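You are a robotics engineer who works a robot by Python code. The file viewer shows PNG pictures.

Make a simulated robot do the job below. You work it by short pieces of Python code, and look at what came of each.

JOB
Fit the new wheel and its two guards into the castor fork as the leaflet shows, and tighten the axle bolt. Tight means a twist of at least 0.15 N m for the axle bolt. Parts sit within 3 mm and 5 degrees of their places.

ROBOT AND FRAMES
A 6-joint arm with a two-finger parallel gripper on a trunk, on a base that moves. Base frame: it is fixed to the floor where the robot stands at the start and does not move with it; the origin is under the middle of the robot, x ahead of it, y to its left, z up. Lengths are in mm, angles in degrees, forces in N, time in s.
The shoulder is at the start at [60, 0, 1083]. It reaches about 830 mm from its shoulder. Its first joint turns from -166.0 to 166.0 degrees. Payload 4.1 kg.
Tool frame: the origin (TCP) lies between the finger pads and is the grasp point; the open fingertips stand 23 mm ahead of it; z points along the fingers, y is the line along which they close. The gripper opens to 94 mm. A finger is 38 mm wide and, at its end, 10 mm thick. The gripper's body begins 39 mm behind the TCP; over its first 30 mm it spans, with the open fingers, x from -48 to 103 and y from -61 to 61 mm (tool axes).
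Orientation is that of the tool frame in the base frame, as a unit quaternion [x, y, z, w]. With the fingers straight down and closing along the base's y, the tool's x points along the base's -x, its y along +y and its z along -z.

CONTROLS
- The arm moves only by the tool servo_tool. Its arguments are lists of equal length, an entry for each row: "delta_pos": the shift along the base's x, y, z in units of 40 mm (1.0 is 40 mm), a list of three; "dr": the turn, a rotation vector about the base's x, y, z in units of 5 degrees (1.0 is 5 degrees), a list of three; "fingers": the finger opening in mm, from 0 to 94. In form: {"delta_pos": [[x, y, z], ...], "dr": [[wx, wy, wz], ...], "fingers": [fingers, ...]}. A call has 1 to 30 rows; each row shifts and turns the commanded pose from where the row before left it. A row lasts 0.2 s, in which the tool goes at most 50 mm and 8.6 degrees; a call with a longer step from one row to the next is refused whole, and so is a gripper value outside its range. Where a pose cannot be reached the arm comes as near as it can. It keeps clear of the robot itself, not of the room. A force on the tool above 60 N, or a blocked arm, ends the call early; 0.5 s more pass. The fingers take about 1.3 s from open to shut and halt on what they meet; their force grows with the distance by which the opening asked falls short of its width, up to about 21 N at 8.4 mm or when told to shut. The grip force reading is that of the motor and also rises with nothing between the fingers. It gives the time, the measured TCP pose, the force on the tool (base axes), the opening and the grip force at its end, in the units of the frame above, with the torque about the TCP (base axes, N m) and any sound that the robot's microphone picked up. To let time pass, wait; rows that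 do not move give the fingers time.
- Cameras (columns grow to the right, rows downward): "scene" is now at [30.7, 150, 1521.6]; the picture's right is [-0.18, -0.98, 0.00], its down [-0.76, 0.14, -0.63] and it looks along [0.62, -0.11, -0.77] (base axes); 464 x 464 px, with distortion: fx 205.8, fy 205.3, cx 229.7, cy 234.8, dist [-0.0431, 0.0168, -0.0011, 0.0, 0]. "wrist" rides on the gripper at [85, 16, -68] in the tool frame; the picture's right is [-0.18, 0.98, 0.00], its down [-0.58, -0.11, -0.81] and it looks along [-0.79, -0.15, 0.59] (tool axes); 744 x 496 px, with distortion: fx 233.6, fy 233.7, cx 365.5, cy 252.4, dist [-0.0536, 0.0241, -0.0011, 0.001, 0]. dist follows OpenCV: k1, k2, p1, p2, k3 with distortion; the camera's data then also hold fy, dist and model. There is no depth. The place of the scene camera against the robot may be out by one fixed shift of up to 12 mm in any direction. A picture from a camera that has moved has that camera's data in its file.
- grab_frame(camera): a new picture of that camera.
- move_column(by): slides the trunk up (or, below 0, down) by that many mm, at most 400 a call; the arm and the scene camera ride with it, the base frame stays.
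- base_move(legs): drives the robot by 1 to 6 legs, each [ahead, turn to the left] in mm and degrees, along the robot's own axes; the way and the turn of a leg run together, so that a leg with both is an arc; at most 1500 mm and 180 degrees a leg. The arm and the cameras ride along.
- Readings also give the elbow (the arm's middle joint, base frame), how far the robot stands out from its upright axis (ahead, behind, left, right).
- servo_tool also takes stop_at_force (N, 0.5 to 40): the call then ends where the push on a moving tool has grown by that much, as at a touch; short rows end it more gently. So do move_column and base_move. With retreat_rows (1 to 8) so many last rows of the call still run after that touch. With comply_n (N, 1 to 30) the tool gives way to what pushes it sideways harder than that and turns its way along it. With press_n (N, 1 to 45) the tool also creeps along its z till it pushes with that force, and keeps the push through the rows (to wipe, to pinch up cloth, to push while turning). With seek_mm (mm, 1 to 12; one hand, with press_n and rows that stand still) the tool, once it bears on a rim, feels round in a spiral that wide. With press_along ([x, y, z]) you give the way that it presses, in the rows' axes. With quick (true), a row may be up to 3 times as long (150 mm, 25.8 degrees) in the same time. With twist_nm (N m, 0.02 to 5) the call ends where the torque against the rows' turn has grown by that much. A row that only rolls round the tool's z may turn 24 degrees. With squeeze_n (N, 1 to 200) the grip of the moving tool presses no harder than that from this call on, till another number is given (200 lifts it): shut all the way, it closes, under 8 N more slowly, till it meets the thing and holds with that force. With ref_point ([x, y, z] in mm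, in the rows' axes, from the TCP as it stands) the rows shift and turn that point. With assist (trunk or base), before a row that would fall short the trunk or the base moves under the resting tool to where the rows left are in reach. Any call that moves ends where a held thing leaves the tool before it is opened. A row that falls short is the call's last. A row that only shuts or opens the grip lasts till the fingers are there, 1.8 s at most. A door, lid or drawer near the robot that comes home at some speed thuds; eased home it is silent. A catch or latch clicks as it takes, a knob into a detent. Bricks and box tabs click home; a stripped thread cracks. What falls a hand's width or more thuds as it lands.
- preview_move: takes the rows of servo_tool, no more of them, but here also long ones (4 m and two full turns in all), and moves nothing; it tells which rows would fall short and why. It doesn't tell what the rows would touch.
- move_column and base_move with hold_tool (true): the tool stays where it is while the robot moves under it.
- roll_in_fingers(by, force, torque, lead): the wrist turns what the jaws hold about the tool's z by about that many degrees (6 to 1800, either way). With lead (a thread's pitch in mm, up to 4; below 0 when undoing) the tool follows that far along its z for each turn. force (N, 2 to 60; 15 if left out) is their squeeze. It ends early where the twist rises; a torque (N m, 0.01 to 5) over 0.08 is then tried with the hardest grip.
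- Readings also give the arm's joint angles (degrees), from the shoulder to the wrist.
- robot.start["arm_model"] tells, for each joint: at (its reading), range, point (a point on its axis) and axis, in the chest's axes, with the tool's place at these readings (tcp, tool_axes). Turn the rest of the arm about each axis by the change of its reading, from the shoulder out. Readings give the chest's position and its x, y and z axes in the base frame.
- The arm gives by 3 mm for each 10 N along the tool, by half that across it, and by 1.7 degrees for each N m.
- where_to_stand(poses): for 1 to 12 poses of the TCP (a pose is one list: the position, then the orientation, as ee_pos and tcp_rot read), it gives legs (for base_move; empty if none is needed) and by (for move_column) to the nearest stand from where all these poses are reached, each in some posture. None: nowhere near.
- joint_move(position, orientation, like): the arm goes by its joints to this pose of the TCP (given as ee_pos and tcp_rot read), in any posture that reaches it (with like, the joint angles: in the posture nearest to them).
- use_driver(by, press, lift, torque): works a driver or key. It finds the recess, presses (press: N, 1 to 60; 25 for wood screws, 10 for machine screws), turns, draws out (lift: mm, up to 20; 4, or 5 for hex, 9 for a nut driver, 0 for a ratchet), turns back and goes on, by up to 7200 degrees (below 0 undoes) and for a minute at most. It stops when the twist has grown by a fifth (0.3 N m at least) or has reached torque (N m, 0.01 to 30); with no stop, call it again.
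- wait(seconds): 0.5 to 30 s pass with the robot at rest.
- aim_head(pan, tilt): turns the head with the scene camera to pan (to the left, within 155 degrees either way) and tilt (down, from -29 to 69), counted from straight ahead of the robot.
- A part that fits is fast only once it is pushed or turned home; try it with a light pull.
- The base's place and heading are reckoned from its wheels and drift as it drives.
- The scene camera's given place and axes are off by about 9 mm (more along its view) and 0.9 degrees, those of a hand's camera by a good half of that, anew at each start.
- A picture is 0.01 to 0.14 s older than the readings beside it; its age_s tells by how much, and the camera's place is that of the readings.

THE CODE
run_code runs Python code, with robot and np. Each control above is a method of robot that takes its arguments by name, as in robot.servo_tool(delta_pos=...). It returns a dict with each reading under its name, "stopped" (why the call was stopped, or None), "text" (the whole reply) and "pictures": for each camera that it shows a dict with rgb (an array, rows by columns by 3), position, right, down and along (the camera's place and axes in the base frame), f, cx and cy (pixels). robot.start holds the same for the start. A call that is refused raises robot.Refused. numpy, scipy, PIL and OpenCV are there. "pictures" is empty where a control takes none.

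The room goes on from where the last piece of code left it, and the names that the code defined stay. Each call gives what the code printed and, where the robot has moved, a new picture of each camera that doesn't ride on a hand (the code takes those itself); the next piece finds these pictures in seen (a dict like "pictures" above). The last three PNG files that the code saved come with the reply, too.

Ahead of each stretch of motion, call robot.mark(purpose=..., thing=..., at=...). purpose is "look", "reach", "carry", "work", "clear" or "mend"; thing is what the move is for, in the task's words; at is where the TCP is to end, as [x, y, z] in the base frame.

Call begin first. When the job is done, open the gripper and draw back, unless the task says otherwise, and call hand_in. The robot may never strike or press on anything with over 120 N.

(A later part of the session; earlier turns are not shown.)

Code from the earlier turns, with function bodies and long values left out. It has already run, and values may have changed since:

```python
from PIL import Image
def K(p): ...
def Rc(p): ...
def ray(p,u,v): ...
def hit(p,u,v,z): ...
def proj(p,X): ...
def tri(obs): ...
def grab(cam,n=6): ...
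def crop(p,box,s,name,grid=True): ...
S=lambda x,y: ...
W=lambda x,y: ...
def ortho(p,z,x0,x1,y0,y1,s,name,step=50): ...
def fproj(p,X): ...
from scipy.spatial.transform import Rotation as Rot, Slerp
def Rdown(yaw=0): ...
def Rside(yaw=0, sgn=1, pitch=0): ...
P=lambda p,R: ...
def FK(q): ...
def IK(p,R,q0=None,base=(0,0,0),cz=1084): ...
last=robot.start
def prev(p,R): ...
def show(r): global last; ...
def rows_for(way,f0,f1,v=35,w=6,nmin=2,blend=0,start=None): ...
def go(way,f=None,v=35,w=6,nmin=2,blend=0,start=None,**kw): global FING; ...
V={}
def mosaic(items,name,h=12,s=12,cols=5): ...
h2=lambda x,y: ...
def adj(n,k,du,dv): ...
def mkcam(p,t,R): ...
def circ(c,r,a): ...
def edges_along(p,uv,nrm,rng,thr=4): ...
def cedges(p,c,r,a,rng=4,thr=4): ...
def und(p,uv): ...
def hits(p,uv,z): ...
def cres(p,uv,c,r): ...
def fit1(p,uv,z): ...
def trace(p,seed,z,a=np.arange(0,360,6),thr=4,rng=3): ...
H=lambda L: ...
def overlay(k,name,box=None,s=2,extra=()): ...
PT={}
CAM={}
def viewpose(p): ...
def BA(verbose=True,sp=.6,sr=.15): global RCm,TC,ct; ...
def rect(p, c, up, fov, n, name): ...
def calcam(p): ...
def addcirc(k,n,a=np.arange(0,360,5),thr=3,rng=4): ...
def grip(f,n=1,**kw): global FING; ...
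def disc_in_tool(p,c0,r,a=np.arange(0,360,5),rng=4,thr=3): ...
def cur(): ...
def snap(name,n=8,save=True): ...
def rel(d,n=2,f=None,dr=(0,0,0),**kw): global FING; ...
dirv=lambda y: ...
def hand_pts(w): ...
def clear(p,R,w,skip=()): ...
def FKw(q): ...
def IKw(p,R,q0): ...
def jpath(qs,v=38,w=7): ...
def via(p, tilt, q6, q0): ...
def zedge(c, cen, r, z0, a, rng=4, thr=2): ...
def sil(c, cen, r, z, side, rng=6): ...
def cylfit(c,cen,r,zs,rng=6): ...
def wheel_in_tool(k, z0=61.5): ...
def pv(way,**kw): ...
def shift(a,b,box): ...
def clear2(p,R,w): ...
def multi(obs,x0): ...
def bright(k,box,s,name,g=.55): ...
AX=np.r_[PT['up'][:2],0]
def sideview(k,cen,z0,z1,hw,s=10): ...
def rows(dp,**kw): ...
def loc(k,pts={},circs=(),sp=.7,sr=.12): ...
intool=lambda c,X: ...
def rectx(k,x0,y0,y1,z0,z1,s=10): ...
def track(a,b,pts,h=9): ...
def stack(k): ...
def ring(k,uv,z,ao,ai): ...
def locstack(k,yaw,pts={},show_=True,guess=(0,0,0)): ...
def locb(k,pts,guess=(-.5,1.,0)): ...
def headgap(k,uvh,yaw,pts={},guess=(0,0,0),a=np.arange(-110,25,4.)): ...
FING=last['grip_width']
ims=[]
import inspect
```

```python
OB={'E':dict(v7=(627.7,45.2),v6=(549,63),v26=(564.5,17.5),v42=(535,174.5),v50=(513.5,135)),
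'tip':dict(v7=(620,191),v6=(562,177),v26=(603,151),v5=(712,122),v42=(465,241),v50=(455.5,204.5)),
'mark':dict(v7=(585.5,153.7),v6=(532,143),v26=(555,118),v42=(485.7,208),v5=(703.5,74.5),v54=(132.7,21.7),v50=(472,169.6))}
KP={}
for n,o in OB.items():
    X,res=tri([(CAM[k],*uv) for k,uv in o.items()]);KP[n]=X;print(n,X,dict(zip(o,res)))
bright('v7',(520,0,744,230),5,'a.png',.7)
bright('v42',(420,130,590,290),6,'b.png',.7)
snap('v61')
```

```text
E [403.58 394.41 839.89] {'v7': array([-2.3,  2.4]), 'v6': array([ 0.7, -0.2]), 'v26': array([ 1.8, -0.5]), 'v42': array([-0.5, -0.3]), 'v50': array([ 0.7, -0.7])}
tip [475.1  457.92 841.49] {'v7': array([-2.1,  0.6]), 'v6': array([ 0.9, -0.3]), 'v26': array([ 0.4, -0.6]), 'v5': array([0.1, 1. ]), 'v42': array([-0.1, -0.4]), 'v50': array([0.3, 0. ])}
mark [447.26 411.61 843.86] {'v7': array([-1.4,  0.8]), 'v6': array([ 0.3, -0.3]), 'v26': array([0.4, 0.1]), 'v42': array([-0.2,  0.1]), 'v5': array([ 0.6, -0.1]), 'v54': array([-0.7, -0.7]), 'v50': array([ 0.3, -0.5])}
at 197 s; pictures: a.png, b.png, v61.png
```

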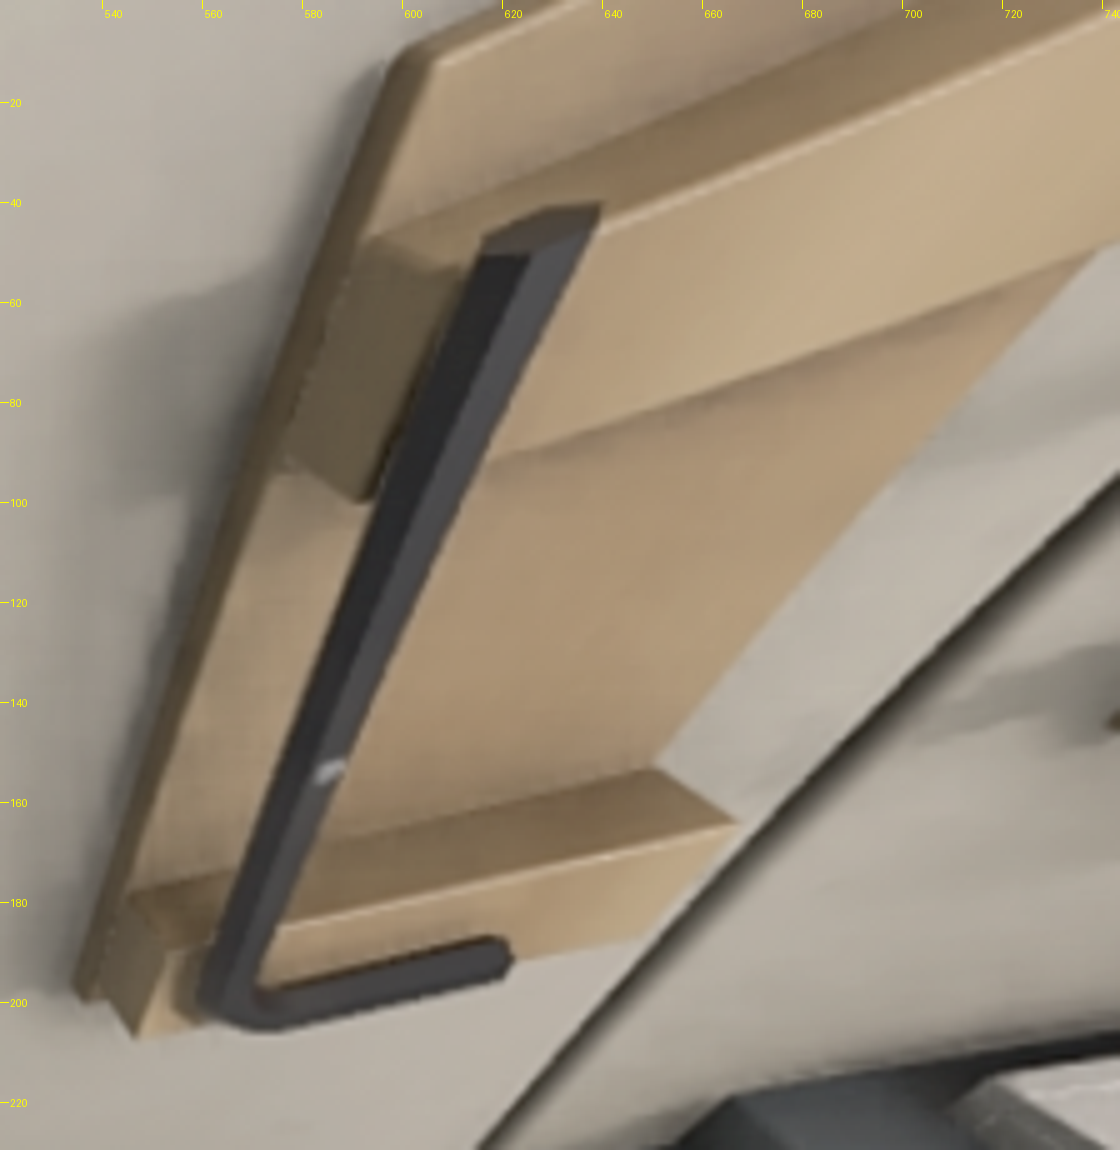

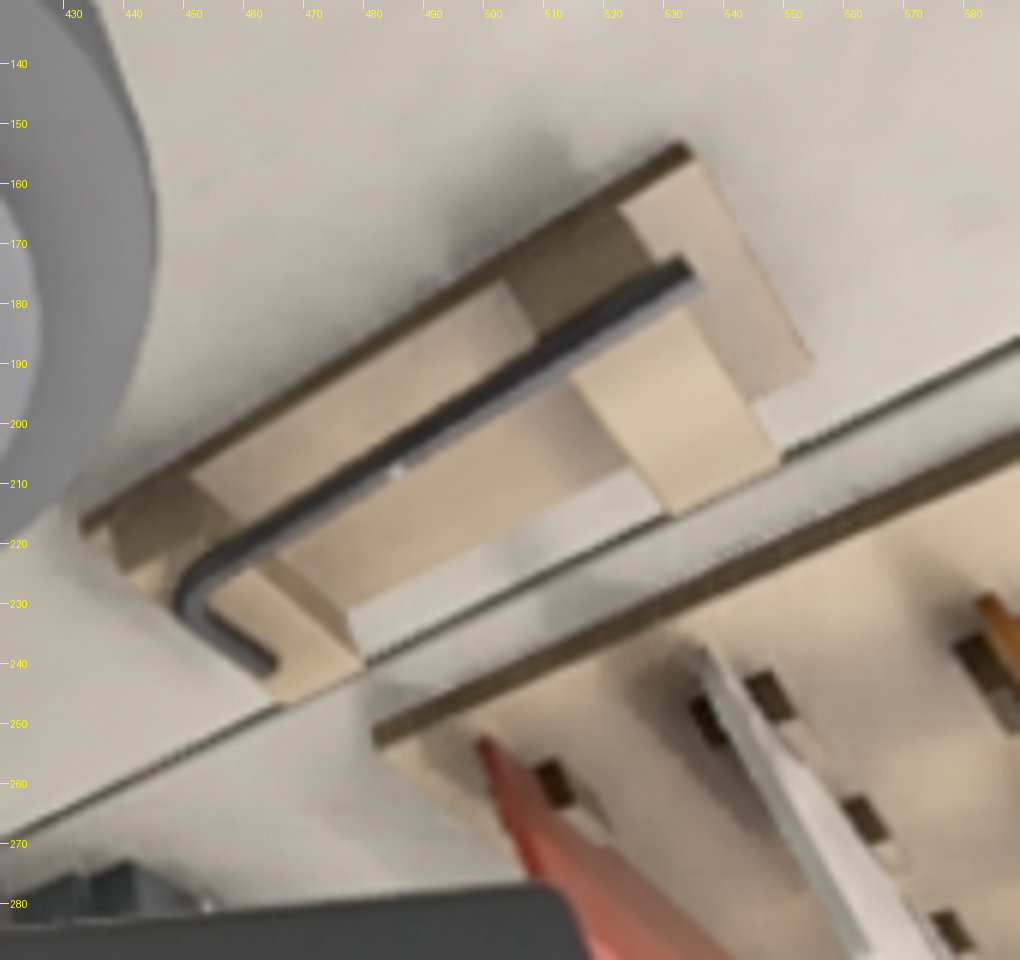

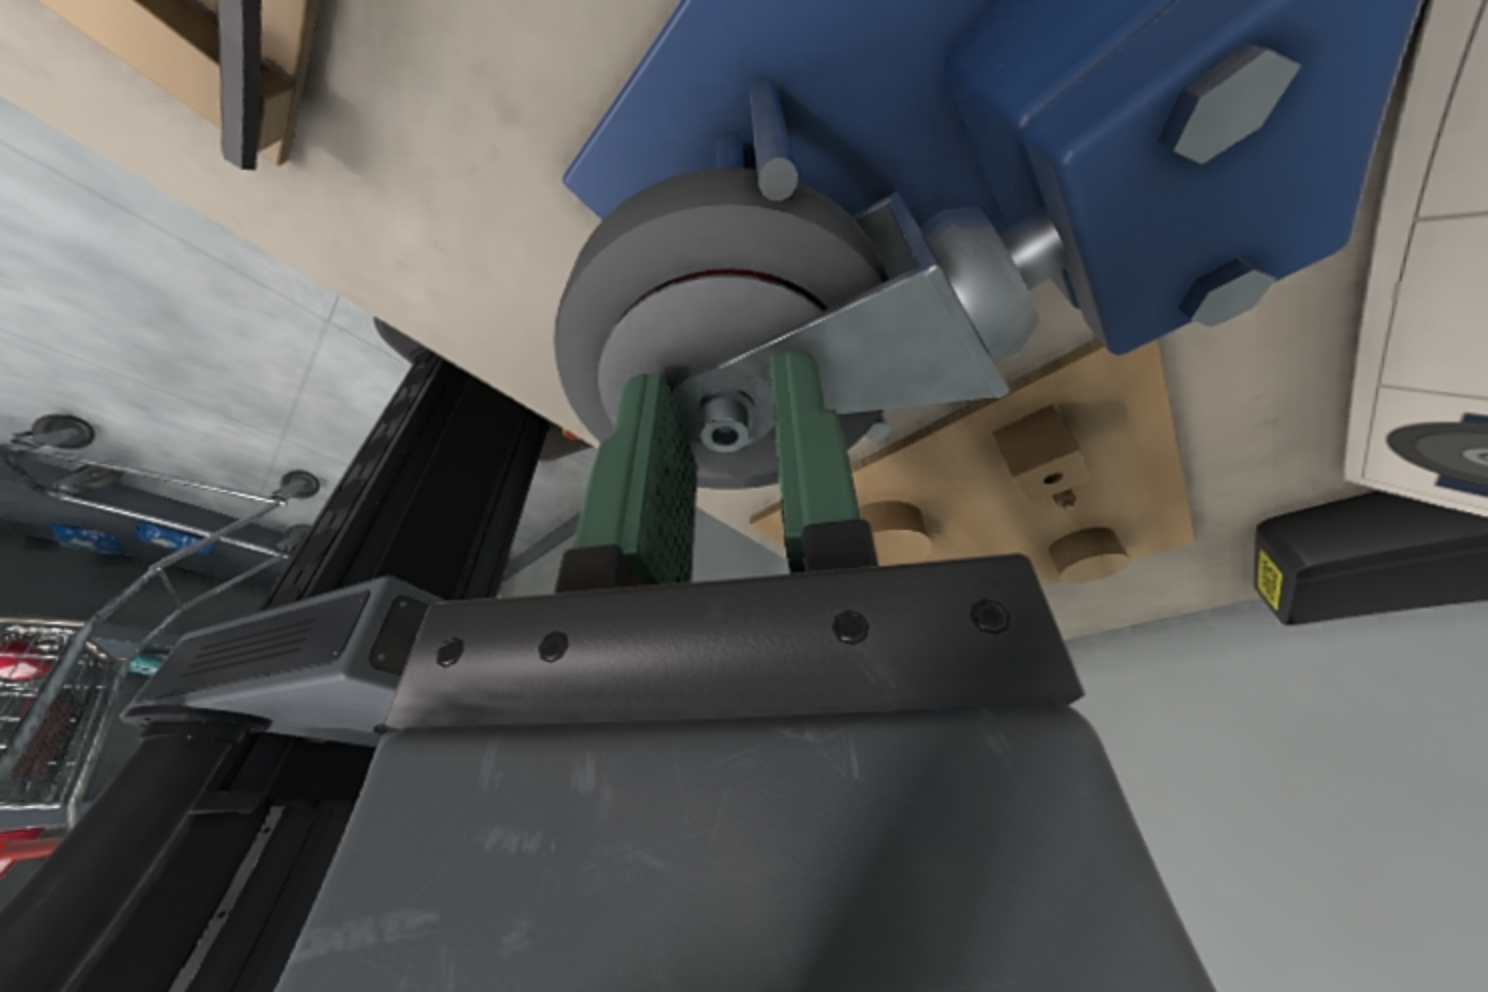

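```python
u=np.r_[dirv(21.5)[:2],0];vv=np.array([-u[1],u[0],0]);E=np.array([403.6,394.4,840.9])
def uv(X):return np.round([(X-E)@u,(X-E)@vv,X[2]],1)
for n,o in {'farL_near':dict(v7=(667.5,163.7),v42=(480,239.7)),'farL_foot':dict(v7=(650.5,152.7),v42=(477.3,231)),'nearfoot':dict(v7=(574,90),v42=(503,175.5)),'nearfoot0':dict(v7=(592.5,46.5),v42=(522.5,163.5)),'farfoot':dict(v7=(545,177.5),v42=(451,208)),'corner':dict(v7=(607,12),v42=(535,156))}.items():
    X,res=tri([(CAM[k],*p) for k,p in o.items()]);print(n,uv(X),res)
for n,p in {'nearL0':(549.5,205.5),'nearL1':(531.5,215.2),'farL0':(480,239.7),'farL1':(467.5,246.3),'farR1':(440,224.7)}.items():print(n,uv(hit(CAM['v42'],*p,838)))
s=grab('scene',8);crop(s,(40,90,260,330),5,'a.png')
```

```text
farL_near [ 81.   55.2 835.2] [array([-1.2, -0.4]), array([0.1, 0.5])]
farL_foot [ 80.1  54.  822.8] [array([-1.5, -0.5]), array([0.2, 0.6])]
nearfoot [ 20.4  -2.4 821.9] [array([0.2, 0.1]), array([-0. , -0.2])]
nearfoot0 [  2.7  -0.9 821.7] [array([-0.1, -0. ]), array([-0.,  0.])]
farfoot [ 78.   -4.7 822.2] [array([-0.6, -0.4]), array([0.1, 0.4])]
corner [ -7.9  -0.  821.5] [array([0.4, 0.2]), array([ 0. , -0.2])]
nearL0 [  5.3  54.4 838. ]
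nearL1 [ 22.7  54.8 838. ]
farL0 [ 79.3  50.3 838. ]
farL1 [ 96.1  50.3 838. ]
farR1 [ 93.4  -9.1 838. ]
at 197 s; pictures: a.png
```

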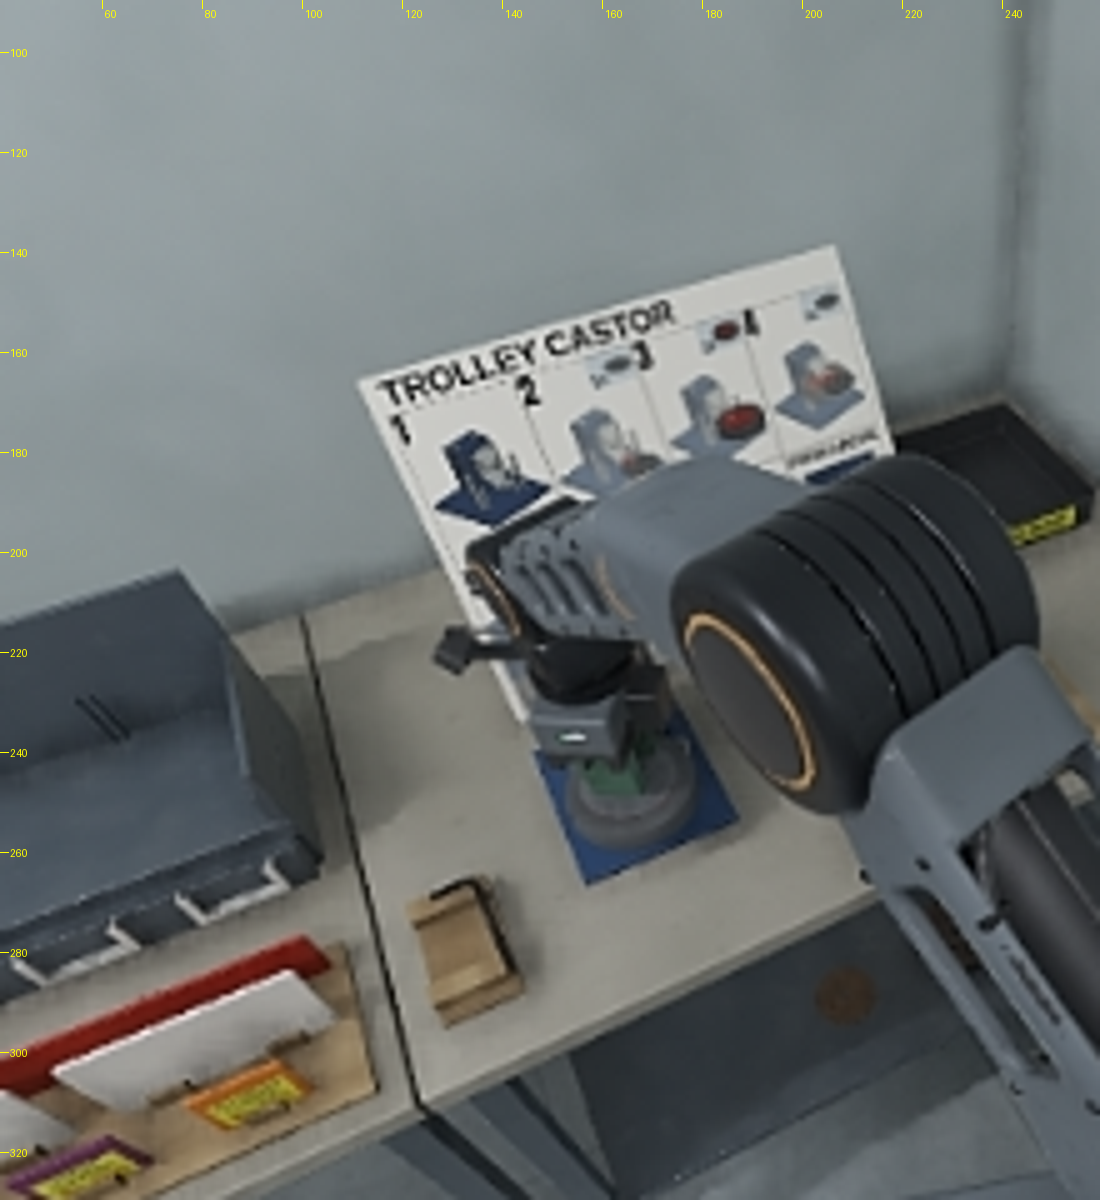

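```python
p=snap('v61',48,save=False);c=calcam(p)
H=np.array([517.5,298.5,913.4]);print(fproj(c,H),c['position'],c['tt'])
def g(p,gm=.5):
    q=dict(p);q['rgb']=(255*(p['rgb']/255.)**gm).astype(np.uint8);return q
its=[]
for k in ['v54','v55','v56','v57','v58','v59','v60','v61']:
    cc=calcam(V[k]);its.append((g(V[k]),*fproj(cc,H)[0]));print(k,cc['tt'],cc['position'],V[k]['w'])
mosaic(its,'a.png',h=16,s=10,cols=4)
bright('v61',(345,198,381,234),28,'b.png',.5)
ct=mkcam(p,TC,RCm)
for px in [(515,277.5),(215,301)]:print(hit(ct,*px,-36.5),hit(ct,*px,-39))
def hx(px,x):
    d=ray(ct,*px);return TC+d*(x-TC[0])/d[0]
for px in [(542,347),(192,362),(540,353),(190,366),(607,495),(140,495)]:print(px,hx(px,24),hx(px,30))
```

```text
[[364.41 213.05]] [ 552.91  378.02 1001.84] [516.95 298.06 932.43]
v54 [517.31 298.52 937.07] [ 561.99  374.19 1006.23] 19.0
v55 [514.97 300.3  932.98] [ 560.7   376.18 1001.22] 20.0
v56 [514.96 298.51 934.65] [ 453.58  235.65 1003.84] 18.6
v57 [514.46 298.77 932.14] [ 431.38  271.74 1001.94] 12.4
v58 [515.46 298.87 932.56] [ 432.06  326.52 1001.73] 12.3
v59 [515.5  298.97 931.52] [ 552.11  378.71 1000.84] 12.0
v60 [516.95 298.06 932.43] [ 552.91  378.02 1001.84] 25.7
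v61 [516.95 298.06 932.43] [ 552.91  378.02 1001.84] 25.7
[ 21.29  48.64 -36.5 ] [ 26.22  46.23 -39.  ]
[ 22.58 -48.29 -36.5 ] [ 27.41 -43.32 -39.  ]
(542, 347) [ 24.    46.87 -56.28] [ 30.    43.98 -57.55]
(192, 362) [ 24.   -46.48 -56.54] [ 30.   -40.34 -57.78]
(540, 353) [ 24.    45.94 -57.55] [ 30.    43.14 -58.69]
(190, 366) [ 24.   -46.62 -57.61] [ 30.   -40.48 -58.75]
(607, 495) [ 24.    46.52 -79.52] [ 30.    43.66 -78.54]
(140, 495) [ 24.   -45.23 -82.96] [ 30.   -39.22 -81.64]
at 197 s; pictures: a.png, b.png
```

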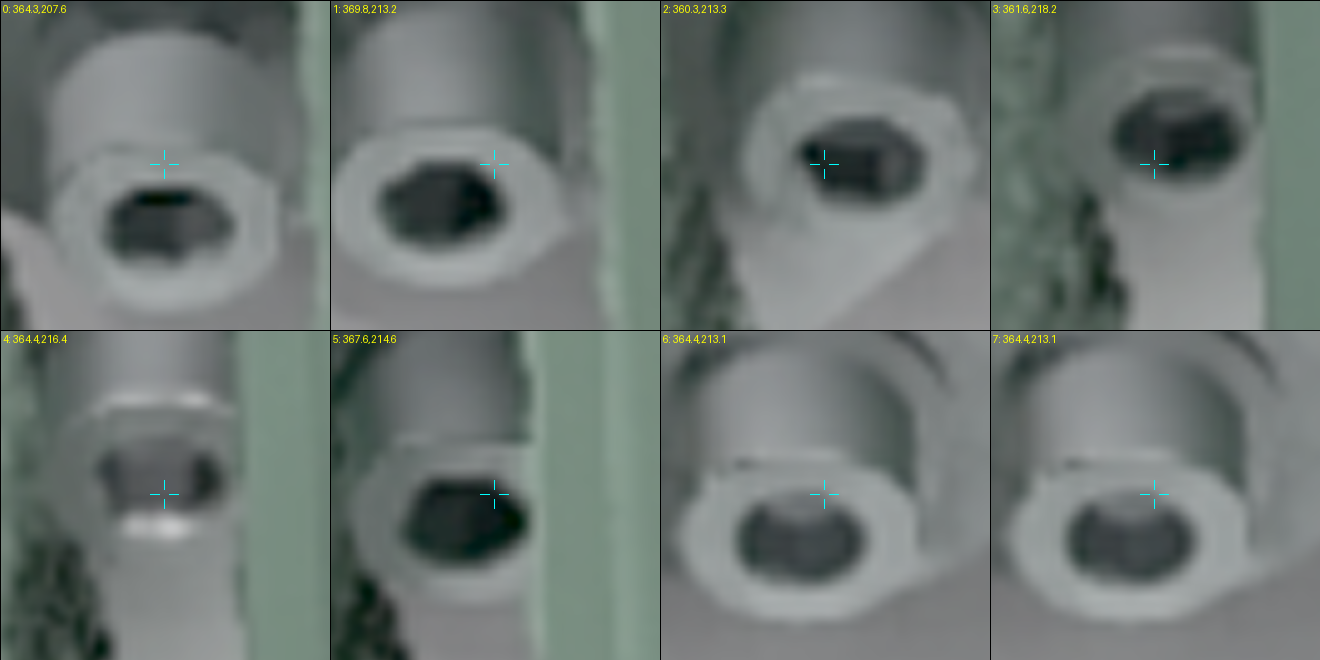

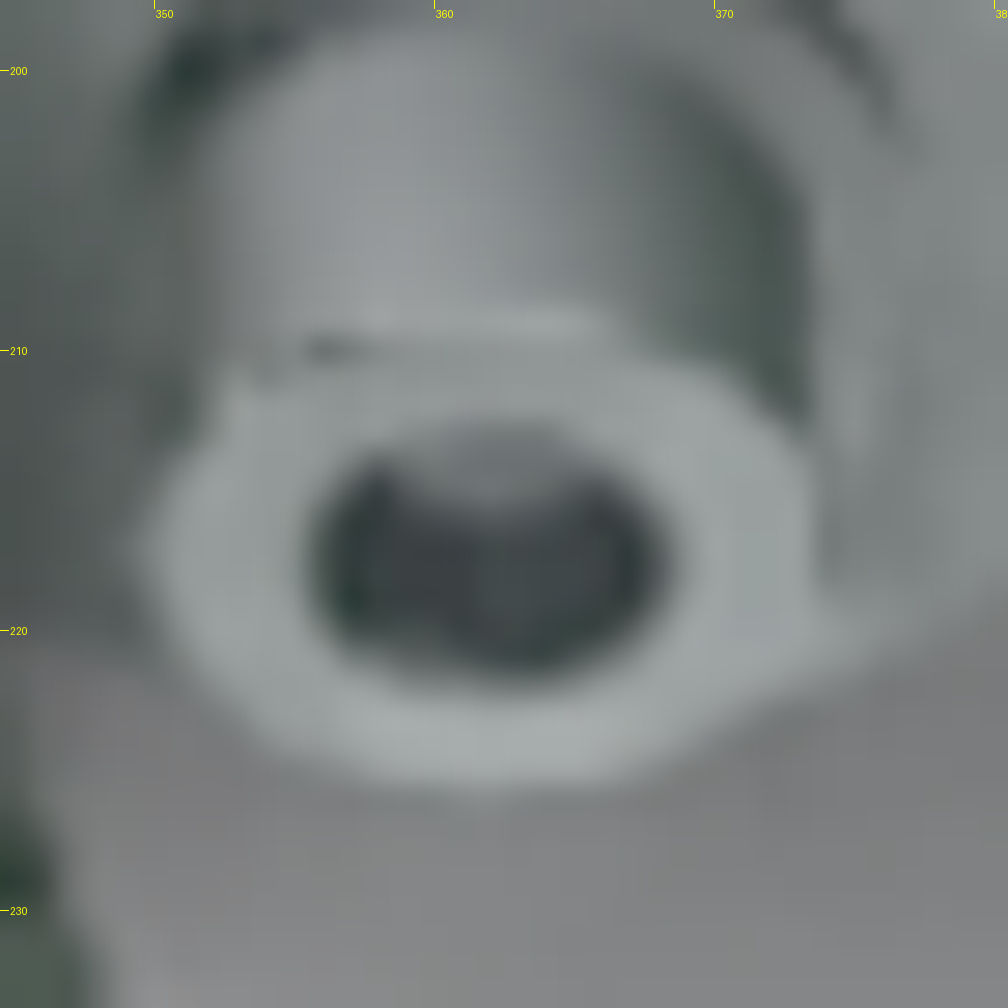

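```python
cs={'v55':(364.6,217.4),'v56':(364.0,213.1),'v57':(363.9,215.4),'v58':(364.0,214.5),'v59':(364.7,217.2),'v61':(362.0,217.4)}
its=[]
for k,(a,b) in cs.items():
    G=V[k]['rgb'].astype(float)@[.3,.59,.11];w=G[int(b)-2:int(b)+4,int(a)-4:int(a)+6];lo,hi=np.percentile(w,2)-2,np.percentile(w,80)+5
    q=dict(V[k]);q['rgb']=np.repeat(np.clip((G-lo)/(hi-lo)*255,0,255).astype(np.uint8)[...,None],3,2);its.append((q,a,b))
    cc=calcam(V[k]);d=cc['position']-H;print(k,np.degrees(np.arctan2(d[1],d[0]))%360,hit(cc,a,b,913.4));print(np.round(G[int(b)-4:int(b)+6,int(round(a))-7:int(round(a))+8]).astype(int))
mosaic(its,'a.png',h=10,s=20,cols=3)
```

```text
v55 60.92193920553231 [513.49 297.15 913.4 ]
[[ 83  83  86  86  54  37  36  35  35  36  52  82  87  87  89]
 [ 84  82  70  47  23  12  10  10   9   8  19  45  70  86  86]
 [ 77  46  31  17  10  10  10  11   7   2   2  14  42  76  86]
 [ 61  22  10   9  10  10  10   9   5   1   1   1  22  57  82]
 [ 52  21  11  11  10  10  10   8   4   2   2   1  12  42  77]
 [ 59  30  18  12  10  10  10   8   4   1   1   1   9  39  80]
 [ 78  43  21  12   9  10  10   8   3   1   7  13  24  54  88]
 [ 94  64  31  16  13  13  15  12   8  15  26  35  56  82  95]
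 [ 94  86  63  48  38  29  30  30  33  45  58  69  90 100  96]
 [ 88  92  97  91  79  67  64  69  75  85  93 100 105  97  92]]
v56 224.520518891024 [515.99 299.8  913.4 ]
[[72 73 73 62 46 36 30 29 28 30 50 77 80 83 83]
 [70 64 45 34 26 22 20 20 20 20 24 38 58 80 83]
 [61 32 13 14 15 18 19 20 19 19 18 18 33 60 81]
 [44 14  1  6  6  7  8  8  7 13 20 19 17 35 70]
 [45 25  6  5  6  6  6  5  5 14 24 22 17 31 68]
 [54 48 20  5  5  5  5  5  5 14 24 20 18 36 75]
 [62 58 38 14  5  6  5  4  4 13 21 18 21 43 82]
 [68 67 59 30 20 20 17 13  9 13 21 25 39 66 87]
 [69 72 75 56 44 41 36 33 28 31 43 59 72 84 85]
 [68 72 82 82 74 71 69 66 65 68 78 89 92 87 84]]
v57 197.2612646734516 [515.12 299.03 913.4 ]
[[47 48 50 49 30 28 27 26 26 28 38 51 53 55 47]
 [46 45 35 23 16 20 23 23 24 24 29 34 41 53 50]
 [44 30 17 11 12 21 26 25 21 16 13 13 25 45 55]
 [39 16  8  9  9 12 13 10  8  6  4  5 16 32 47]
 [31 11  7  8  9  9  5  3  3  3  4  5 11 24 43]
 [29 11  7  9  9 10  5  3  3  3  4  4  7 22 47]
 [38 20 13 12 10 10  5  2  3  3  4  4  8 29 59]
 [43 32 22 19 16 13  5  3  7 10 10 13 25 50 70]
 [44 42 41 36 29 22 14 13 18 21 22 31 52 69 72]
 [44 46 57 56 51 46 39 36 40 43 47 58 74 77 72]]
v58 161.84617825474433 [516.06 298.76 913.4 ]
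[[ 47  53  53  60  62  60  59  58  55  51  50  53  55  55  52]
 [ 47  49  49  53  51  48  44  42  39  40  48  56  56  58  54]
 [ 46  43  33  37  43  43  40  38  37  38  37  37  41  56  53]
 [ 44  27  18  26  34  38  36  35  36  35  26  14  22  42  52]
 [ 38  20  14  21  29  31  31  32  33  30  19   7  11  28  45]
 [ 42  29  16  20  28  30  32  32  33  30  19   7   7  22  46]
 [ 47  42  21  20  28  30  31  32  33  30  19   7  11  27  51]
 [ 47  44  27  21  26  29  30  32  31  26  18  17  27  40  63]
 [ 44  43  30  28  44  51  50  59  56  42  38  42  48  58  73]
 [ 43  46  43  57  94 102  98 117 126 107  85  74  69  72  72]]
v59 66.65835807993248 [515.32 297.36 913.4 ]
[[45 48 48 30 22 23 24 24 22 24 38 64 78 92 88]
 [46 41 25  9  2  3  4  3  4  5 14 35 62 86 89]
 [47 33 13  4  4  5  5  5  3  2  2 11 33 63 84]
 [47 26  9  5  6  6  7  4  3  2  1  1 11 42 85]
 [38 18  7  7  7  7  6  4  2  2  2  1  2 35 85]
 [29 13  6  7  7  7  6  4  2  2  2  1  4 38 88]
 [32 15  6  5  7  7  6  4  2  2  3  6 23 56 91]
 [43 30 15  9  8  6  5  3  3  6 12 26 53 81 93]
 [49 47 35 26 17 14 11 10 13 24 43 61 82 92 94]
 [48 53 54 49 43 42 42 44 45 58 80 92 92 91 92]]
v61 65.99929404659629 [515.01 296.08 913.4 ]
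[[ 92  88  85  85  75  70  63  59  58  60  76  91  95  99 102]
 [ 90  85  61  42  50  56  53  50  50  50  53  62  79  99 103]
 [ 87  65  31  17  30  42  47  50  46  40  31  28  48  79 100]
 [ 80  39  15  14  19  23  27  32  29  25  20  15  22  50  86]
 [ 74  29  14  15  16  16  16  20  20  19  18  17  14  34  76]
 [ 73  29  13  16  16  16  16  20  20  19  19  17  13  31  74]
 [ 82  35  13  15  16  16  16  20  21  19  18  16  16  42  86]
 [ 93  59  26  22  23  22  17  18  19  16  16  18  34  69 101]
 [ 97  89  59  50  38  34  28  22  19  19  28  44  67  94 104]
 [ 94  97  97  88  71  66  64  55  52  55  68  86  97 102 101]]
at 197 s; pictures: a.png
```

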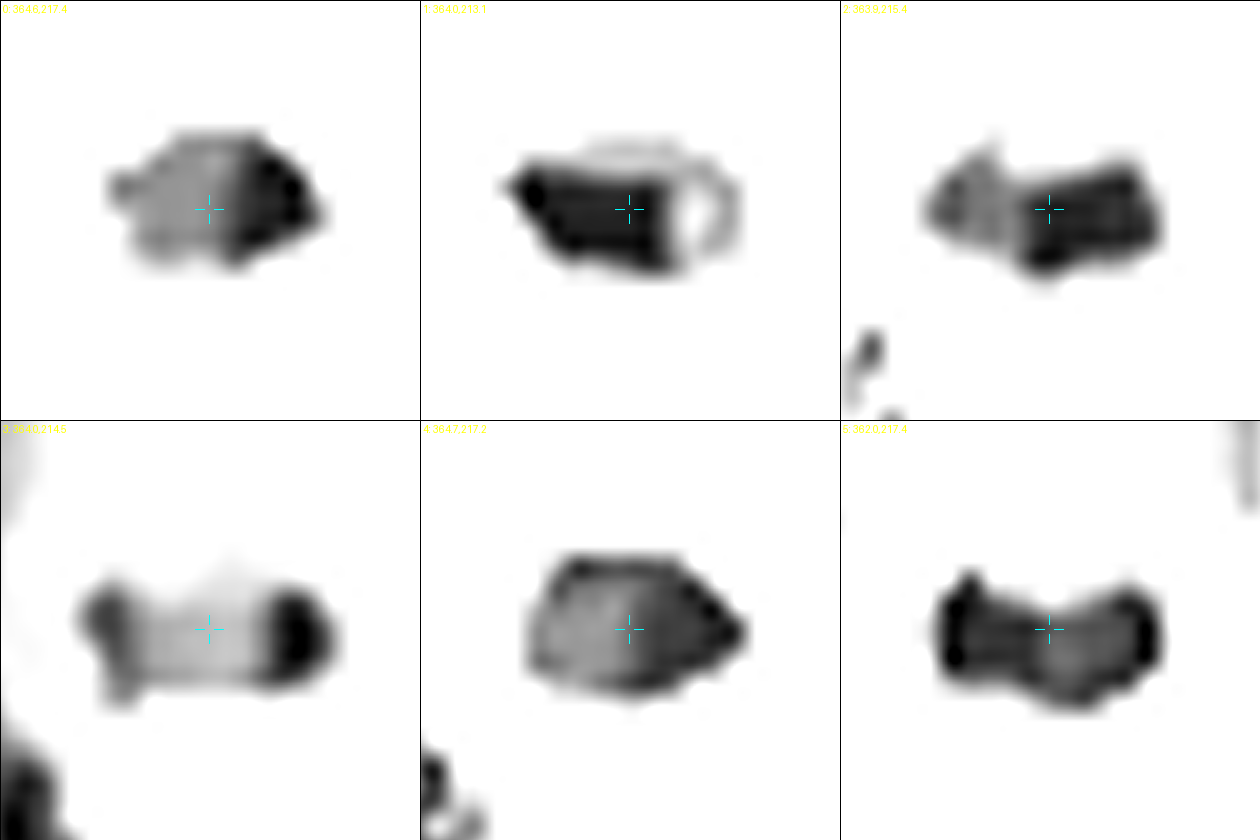

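```python
def Rkey(yaw,tilt):return Rot.from_euler('z',yaw,degrees=True)*Rot.from_euler('x',tilt,degrees=True)*Rdown(0)
def hp(w):
    g=lambda a,b,n:np.linspace(a,b,n)
    def box(x,y,z): return np.array(np.meshgrid(x,y,z)).reshape(3,-1).T
    L=[box(g(-20.5,17.5,5),s*g(w/2,w/2+10,2),g(3,25.5,4)) for s in(1,-1)]+[box(g(-20.5,17.5,5),s*g(w/2,w/2+14,2),g(-39,3,6)) for s in(1,-1)]
    L+=[box(g(-48,48,13),g(-48,48,9),g(-160,-36.5,40)),box(g(48,105,3),g(-30,60,4),g(-110,-45,3))]
    return np.vstack(L)
def clear3(p,R,w,extra=None):
    X=hp(w) if extra is None else np.vstack([hp(w),extra]);X=p+R.apply(X);D={}
    def cyl(c,r,zt): return np.hypot(np.maximum(np.linalg.norm(X[:,:2]-c[:2],axis=1)-r,0),np.maximum(X[:,2]-zt,0)).min()
    D['wheel']=cyl(AX+[1,-.4,0],50,895.6);D['guard']=cyl(AX,36,898.6);D['leg']=cyl(AX,16,905);D['head']=cyl(AX,6.5,913.4);D['jig']=cyl(AX+[110,25,0],50,915);D['post']=min(cyl(PT['tallL'],4,892),cyl(PT['tallR'],4,892));D['table']=X[:,2].min()-818.4
    k=min(D,key=D.get);return k,round(D[k],1)
Rg=Rkey(21.5,25);KT=np.array([-1.5,-.3,15.5]);G=E+51*u
Pg=G+1.5*vv-Rg.apply(KT);print(Pg,clear3(Pg,Rg,22))
Ppre=Pg-Rg.apply([0,0,24])
way=[([515,303,953],None),([478,365,935],Rot.from_rotvec(8*u,degrees=True)*Rdown(-25)),(Pg-Rg.apply([0,0,32])+[0,0,16],Rkey(15,20)),(Ppre,Rg)]
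def check(way,f=22,extra=None,**kw):
    st=cur();Rw=rows_for(way,FING,f,start=st,**kw);p,R=st;o=[]
    for d,r in zip(Rw['delta_pos'],Rw['dr']):
        p=p+40*np.array(d);R=Rot.from_rotvec(5*np.array(r),degrees=True)*R;o.append(clear3(p,R,f,extra))
    print(len(o),[(a,float(b)) for a,b in o]);print(robot.preview_move(**Rw)['text'])
check(way,w=7,blend=1)
q0=np.array(last['joint angles']);print(IKw(Pg,Rg,[-40,55,0,80,0,45,10]))
for yaw in (20,5.5,-25,-50):
    Rf=Rkey(yaw,0)*Rdown(0).inv()*Rot.from_euler('x',60,degrees=True)*Rdown(0)
    print(Rf.apply([0,np.sin(np.radians(60)),np.cos(np.radians(60))]),Rkey(yaw,-60).apply([0,np.sin(np.radians(60)),np.cos(np.radians(60))]))
```

```text
[451.41 408.1  855.07] ('table', np.float64(4.7))
21 [('head', 4.8), ('head', 11.0), ('head', 11.7), ('head', 9.7), ('head', 8.0), ('head', 9.8), ('leg', 14.3), ('guard', 16.4), ('guard', 14.4), ('guard', 13.0), ('guard', 12.9), ('wheel', 11.5), ('wheel', 9.3), ('wheel', 11.3), ('wheel', 17.0), ('wheel', 20.3), ('wheel', 24.8), ('guard', 25.6), ('wheel', 17.1), ('wheel', 7.3), ('wheel', 4.7)]
every row is in reach
(array([-38.99,  55.27,   0.  ,  80.31,  36.54,  42.6 ,  -9.45]), 0.0)
[-0.3   0.81  0.5 ] [ 0. -0. -1.]
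[-0.08  0.86  0.5 ] [-0.  0. -1.]
[0.37 0.78 0.5 ] [-0.  0. -1.]
[0.66 0.56 0.5 ] [ 0. -0. -1.]
at 197 s; pictures: scene
```

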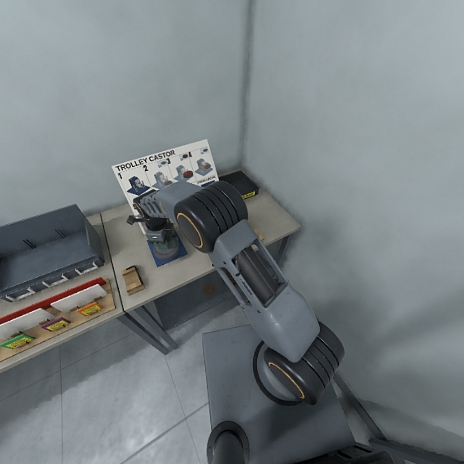

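```python
Rg=Rkey(21.5,24);Pg=G+2.5*vv-Rg.apply(KT);Ppre=Pg-Rg.apply([0,0,24])+2*vv+[0,0,2]
for yaw in (65.5,35,5.5):
    Rf=Rkey(yaw,-63);tipT=KT+[-39,33*np.sin(np.radians(63)),33*np.cos(np.radians(63))];pf=H-Rf.apply(tipT)
    print(yaw,pf,IKw(pf,Rf,[-60,45,0,90,-60,50,0]),clear3(pf,Rf,6))
way=[([515,303,954],None),([476,368,936],Rot.from_rotvec(8*u,degrees=True)*Rdown(-25)),(Ppre+[0,0,22],Rkey(15,20)),(Ppre,Rg)]
check(way,w=7,blend=1)
robot.mark(purpose='reach',thing='hex key',at=Pg.tolist())
go(way,f=22,w=7,blend=1);snap('v62');
```

```text
65.5 [488.01 267.43 953.17] (array([-49.51,  39.85,   0.  , 107.9 , -87.68,  59.01,  53.25]), 0.0) ('head', np.float64(21.5))
35 [476.32 286.69 953.17] (array([-51.95,  51.52,   0.  ,  84.01, -59.44,  81.84,  47.39]), 0.0) ('head', np.float64(21.5))
5.5 [475.85 308.5  953.17] (array([-49.3 ,  67.95,   0.  ,  51.26, -42.69, 108.47,  48.38]), 0.0) ('head', np.float64(21.5))
21 [('head', 5.0), ('head', 11.8), ('head', 12.8), ('head', 10.8), ('head', 9.0), ('head', 11.1), ('leg', 15.8), ('guard', 17.5), ('guard', 15.7), ('guard', 14.8), ('wheel', 14.7), ('wheel', 12.8), ('wheel', 12.3), ('wheel', 15.3), ('wheel', 21.4), ('wheel', 25.3), ('wheel', 30.4), ('wheel', 28.9), ('wheel', 21.3), ('wheel', 13.2), ('wheel', 9.7)]
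every row is in reach
t 201.9 stop: None pos [454.1, 401.8, 878.8] rot [-0.181, 0.961, 0.206, -0.038] F [0.4, -0.5, -0.4] M [-0.03, 0.04, 0.02] w 21.9 gf 0.0 q [-38.6, 51.9, 0.0, 82.0, 34.4, 43.8, -7.5] chest [-0.6, -0.2, 1084.5]
   > joints allow a turn about the tool's z of: [180.0, -160.0]
at 202 s; pictures: scene, v62.png
```

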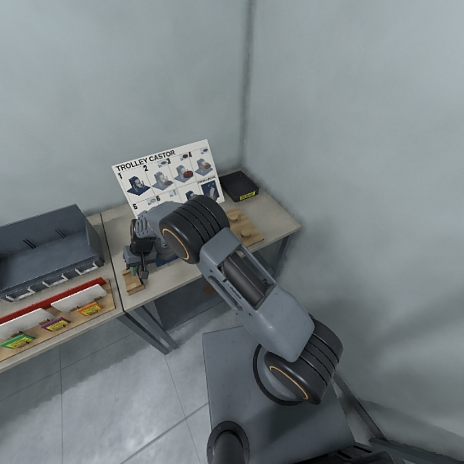

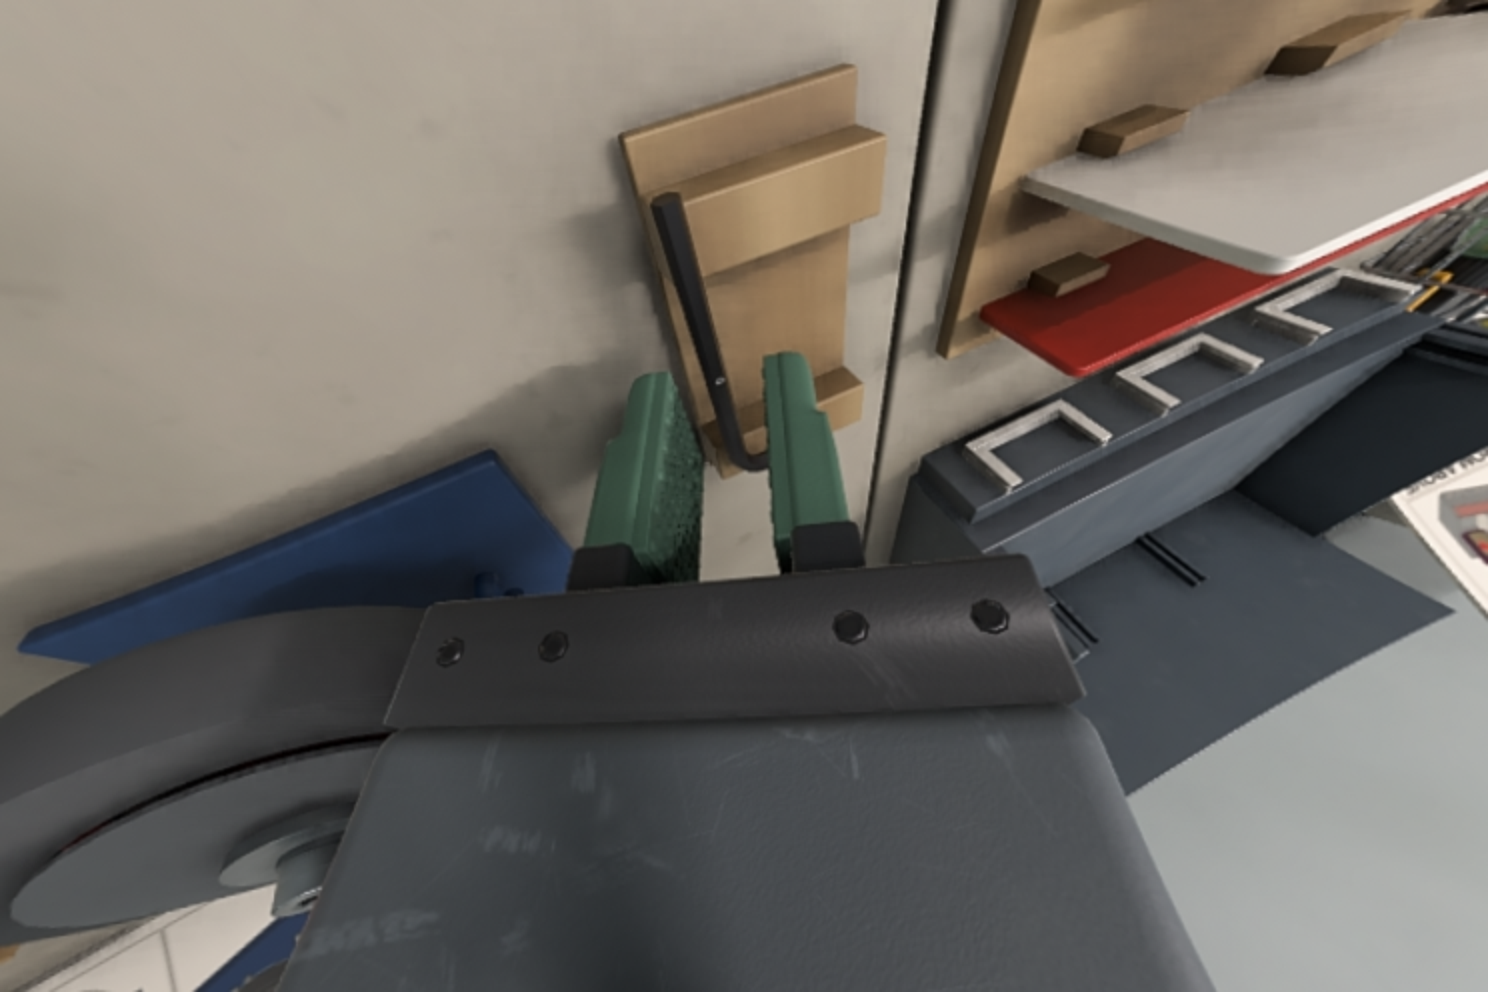

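```python
c=loc('v62',{'jigFL':(247.3,229.5),'jigFR':(9.8,323.8)},sp=1.0);c0=calcam(V['v62']);print(c0['tt'],fproj(c0,np.array([PT['jigFL'],PT['jigFR'],H])))
def keypts(E,u,v,n=25):
    w=np.cross(u,v);L=[]
    for a in np.radians(np.arange(0,360,60)):
        L.append(E+np.linspace(0,82,n)[:,None]*u+3.46*(np.cos(a)*v+np.sin(a)*w));L.append(E+90*u+np.linspace(8,33,8)[:,None]*v+3.46*(np.cos(a)*u+np.sin(a)*w))
    return np.vstack(L)
overlay(g(V['v62'],.6),'a.png',(290,60,460,250),6,[fproj(c0,keypts(E,u,vv)),fproj(c0,KP['mark'])])
for n,px in (('E',(333,100.7)),('mark',(359.6,190))):
    for cc in (c0,):
        X,res=tri([(CAM[k],*p) for k,p in OB[n].items() if k!='v7']+[(cc,*px)]);print(n,uv(X),res[-1],uv(hit(cc,*px,840.5 if n=='E' else 843.5)))
```

```text
loc v62 [453.67 400.04 877.97] +- [0.41 0.26 0.43] cost 1.7
[452.4  402.11 877.43] [[243.91 232.23]
 [  3.28 327.15]
 [152.85 454.14]]
E [  0.3   0.8 839. ] [-2.4  0.9] [ -0.2   1.6 840.5]
mark [ 47.1   0.6 843.3] [-2.4  2.2] [ 46.2   2.3 843.5]
at 202 s; pictures: a.png
```

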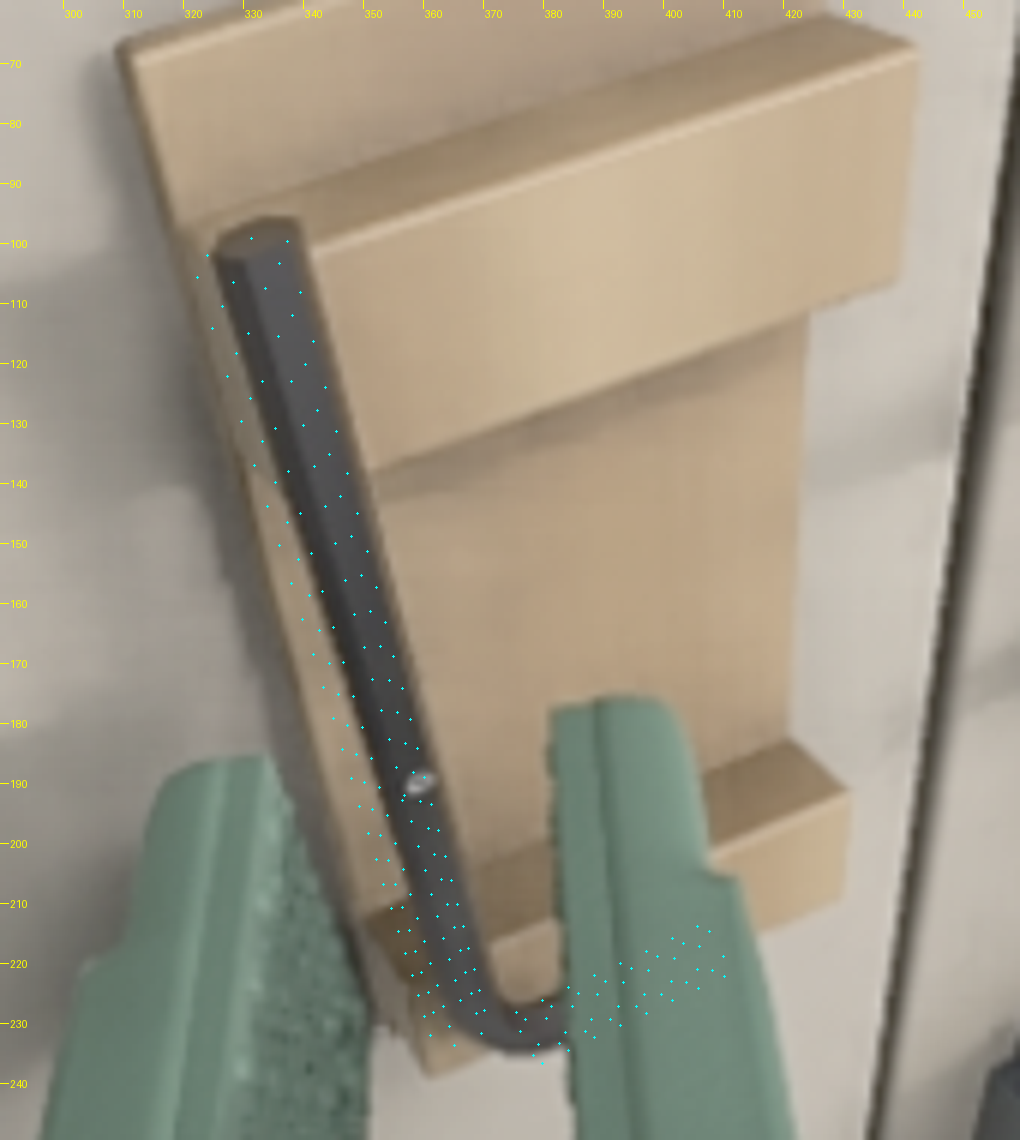

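```python
print(fproj(c,np.array([E,KP['mark']])),Pg,Pg-c['tt'])
go([(Pg,Rg)],v=10,start=(c['tt'],c['Rt']),stop_at_force=4);snap('v63');c0=calcam(V['v63']);print(c0['tt'],fproj(c0,np.array([E,KP['mark'],PT['jigFL'],PT['jigFR']])))
overlay(g(V['v63'],.6),'a.png',(250,90,460,290),5,[fproj(c0,keypts(E,u,vv)),fproj(c0,KP['mark'])])
```

```text
[[334.33  99.32]
 [359.85 190.19]] [450.95 409.26 855.18] [ -2.72   9.22 -22.79]
t 203.4 stop: None pos [450.6, 413.0, 856.0] rot [-0.18, 0.962, 0.202, -0.039] F [0.0, -0.3, 0.4] M [0.02, 0.02, -0.03] w 21.9 gf 0.1 q [-39.7, 55.3, 0.0, 79.7, 34.4, 42.7, -6.8] chest [-0.6, -0.1, 1084.5]
   > joints allow a turn about the tool's z of: [180.0, -160.0]
[449.08 411.99 856.3 ] [[321.24 129.44]
 [354.04 223.25]
 [230.49 263.02]
 [-62.6  379.1 ]]
at 203 s; pictures: scene, v63.png, a.png
```

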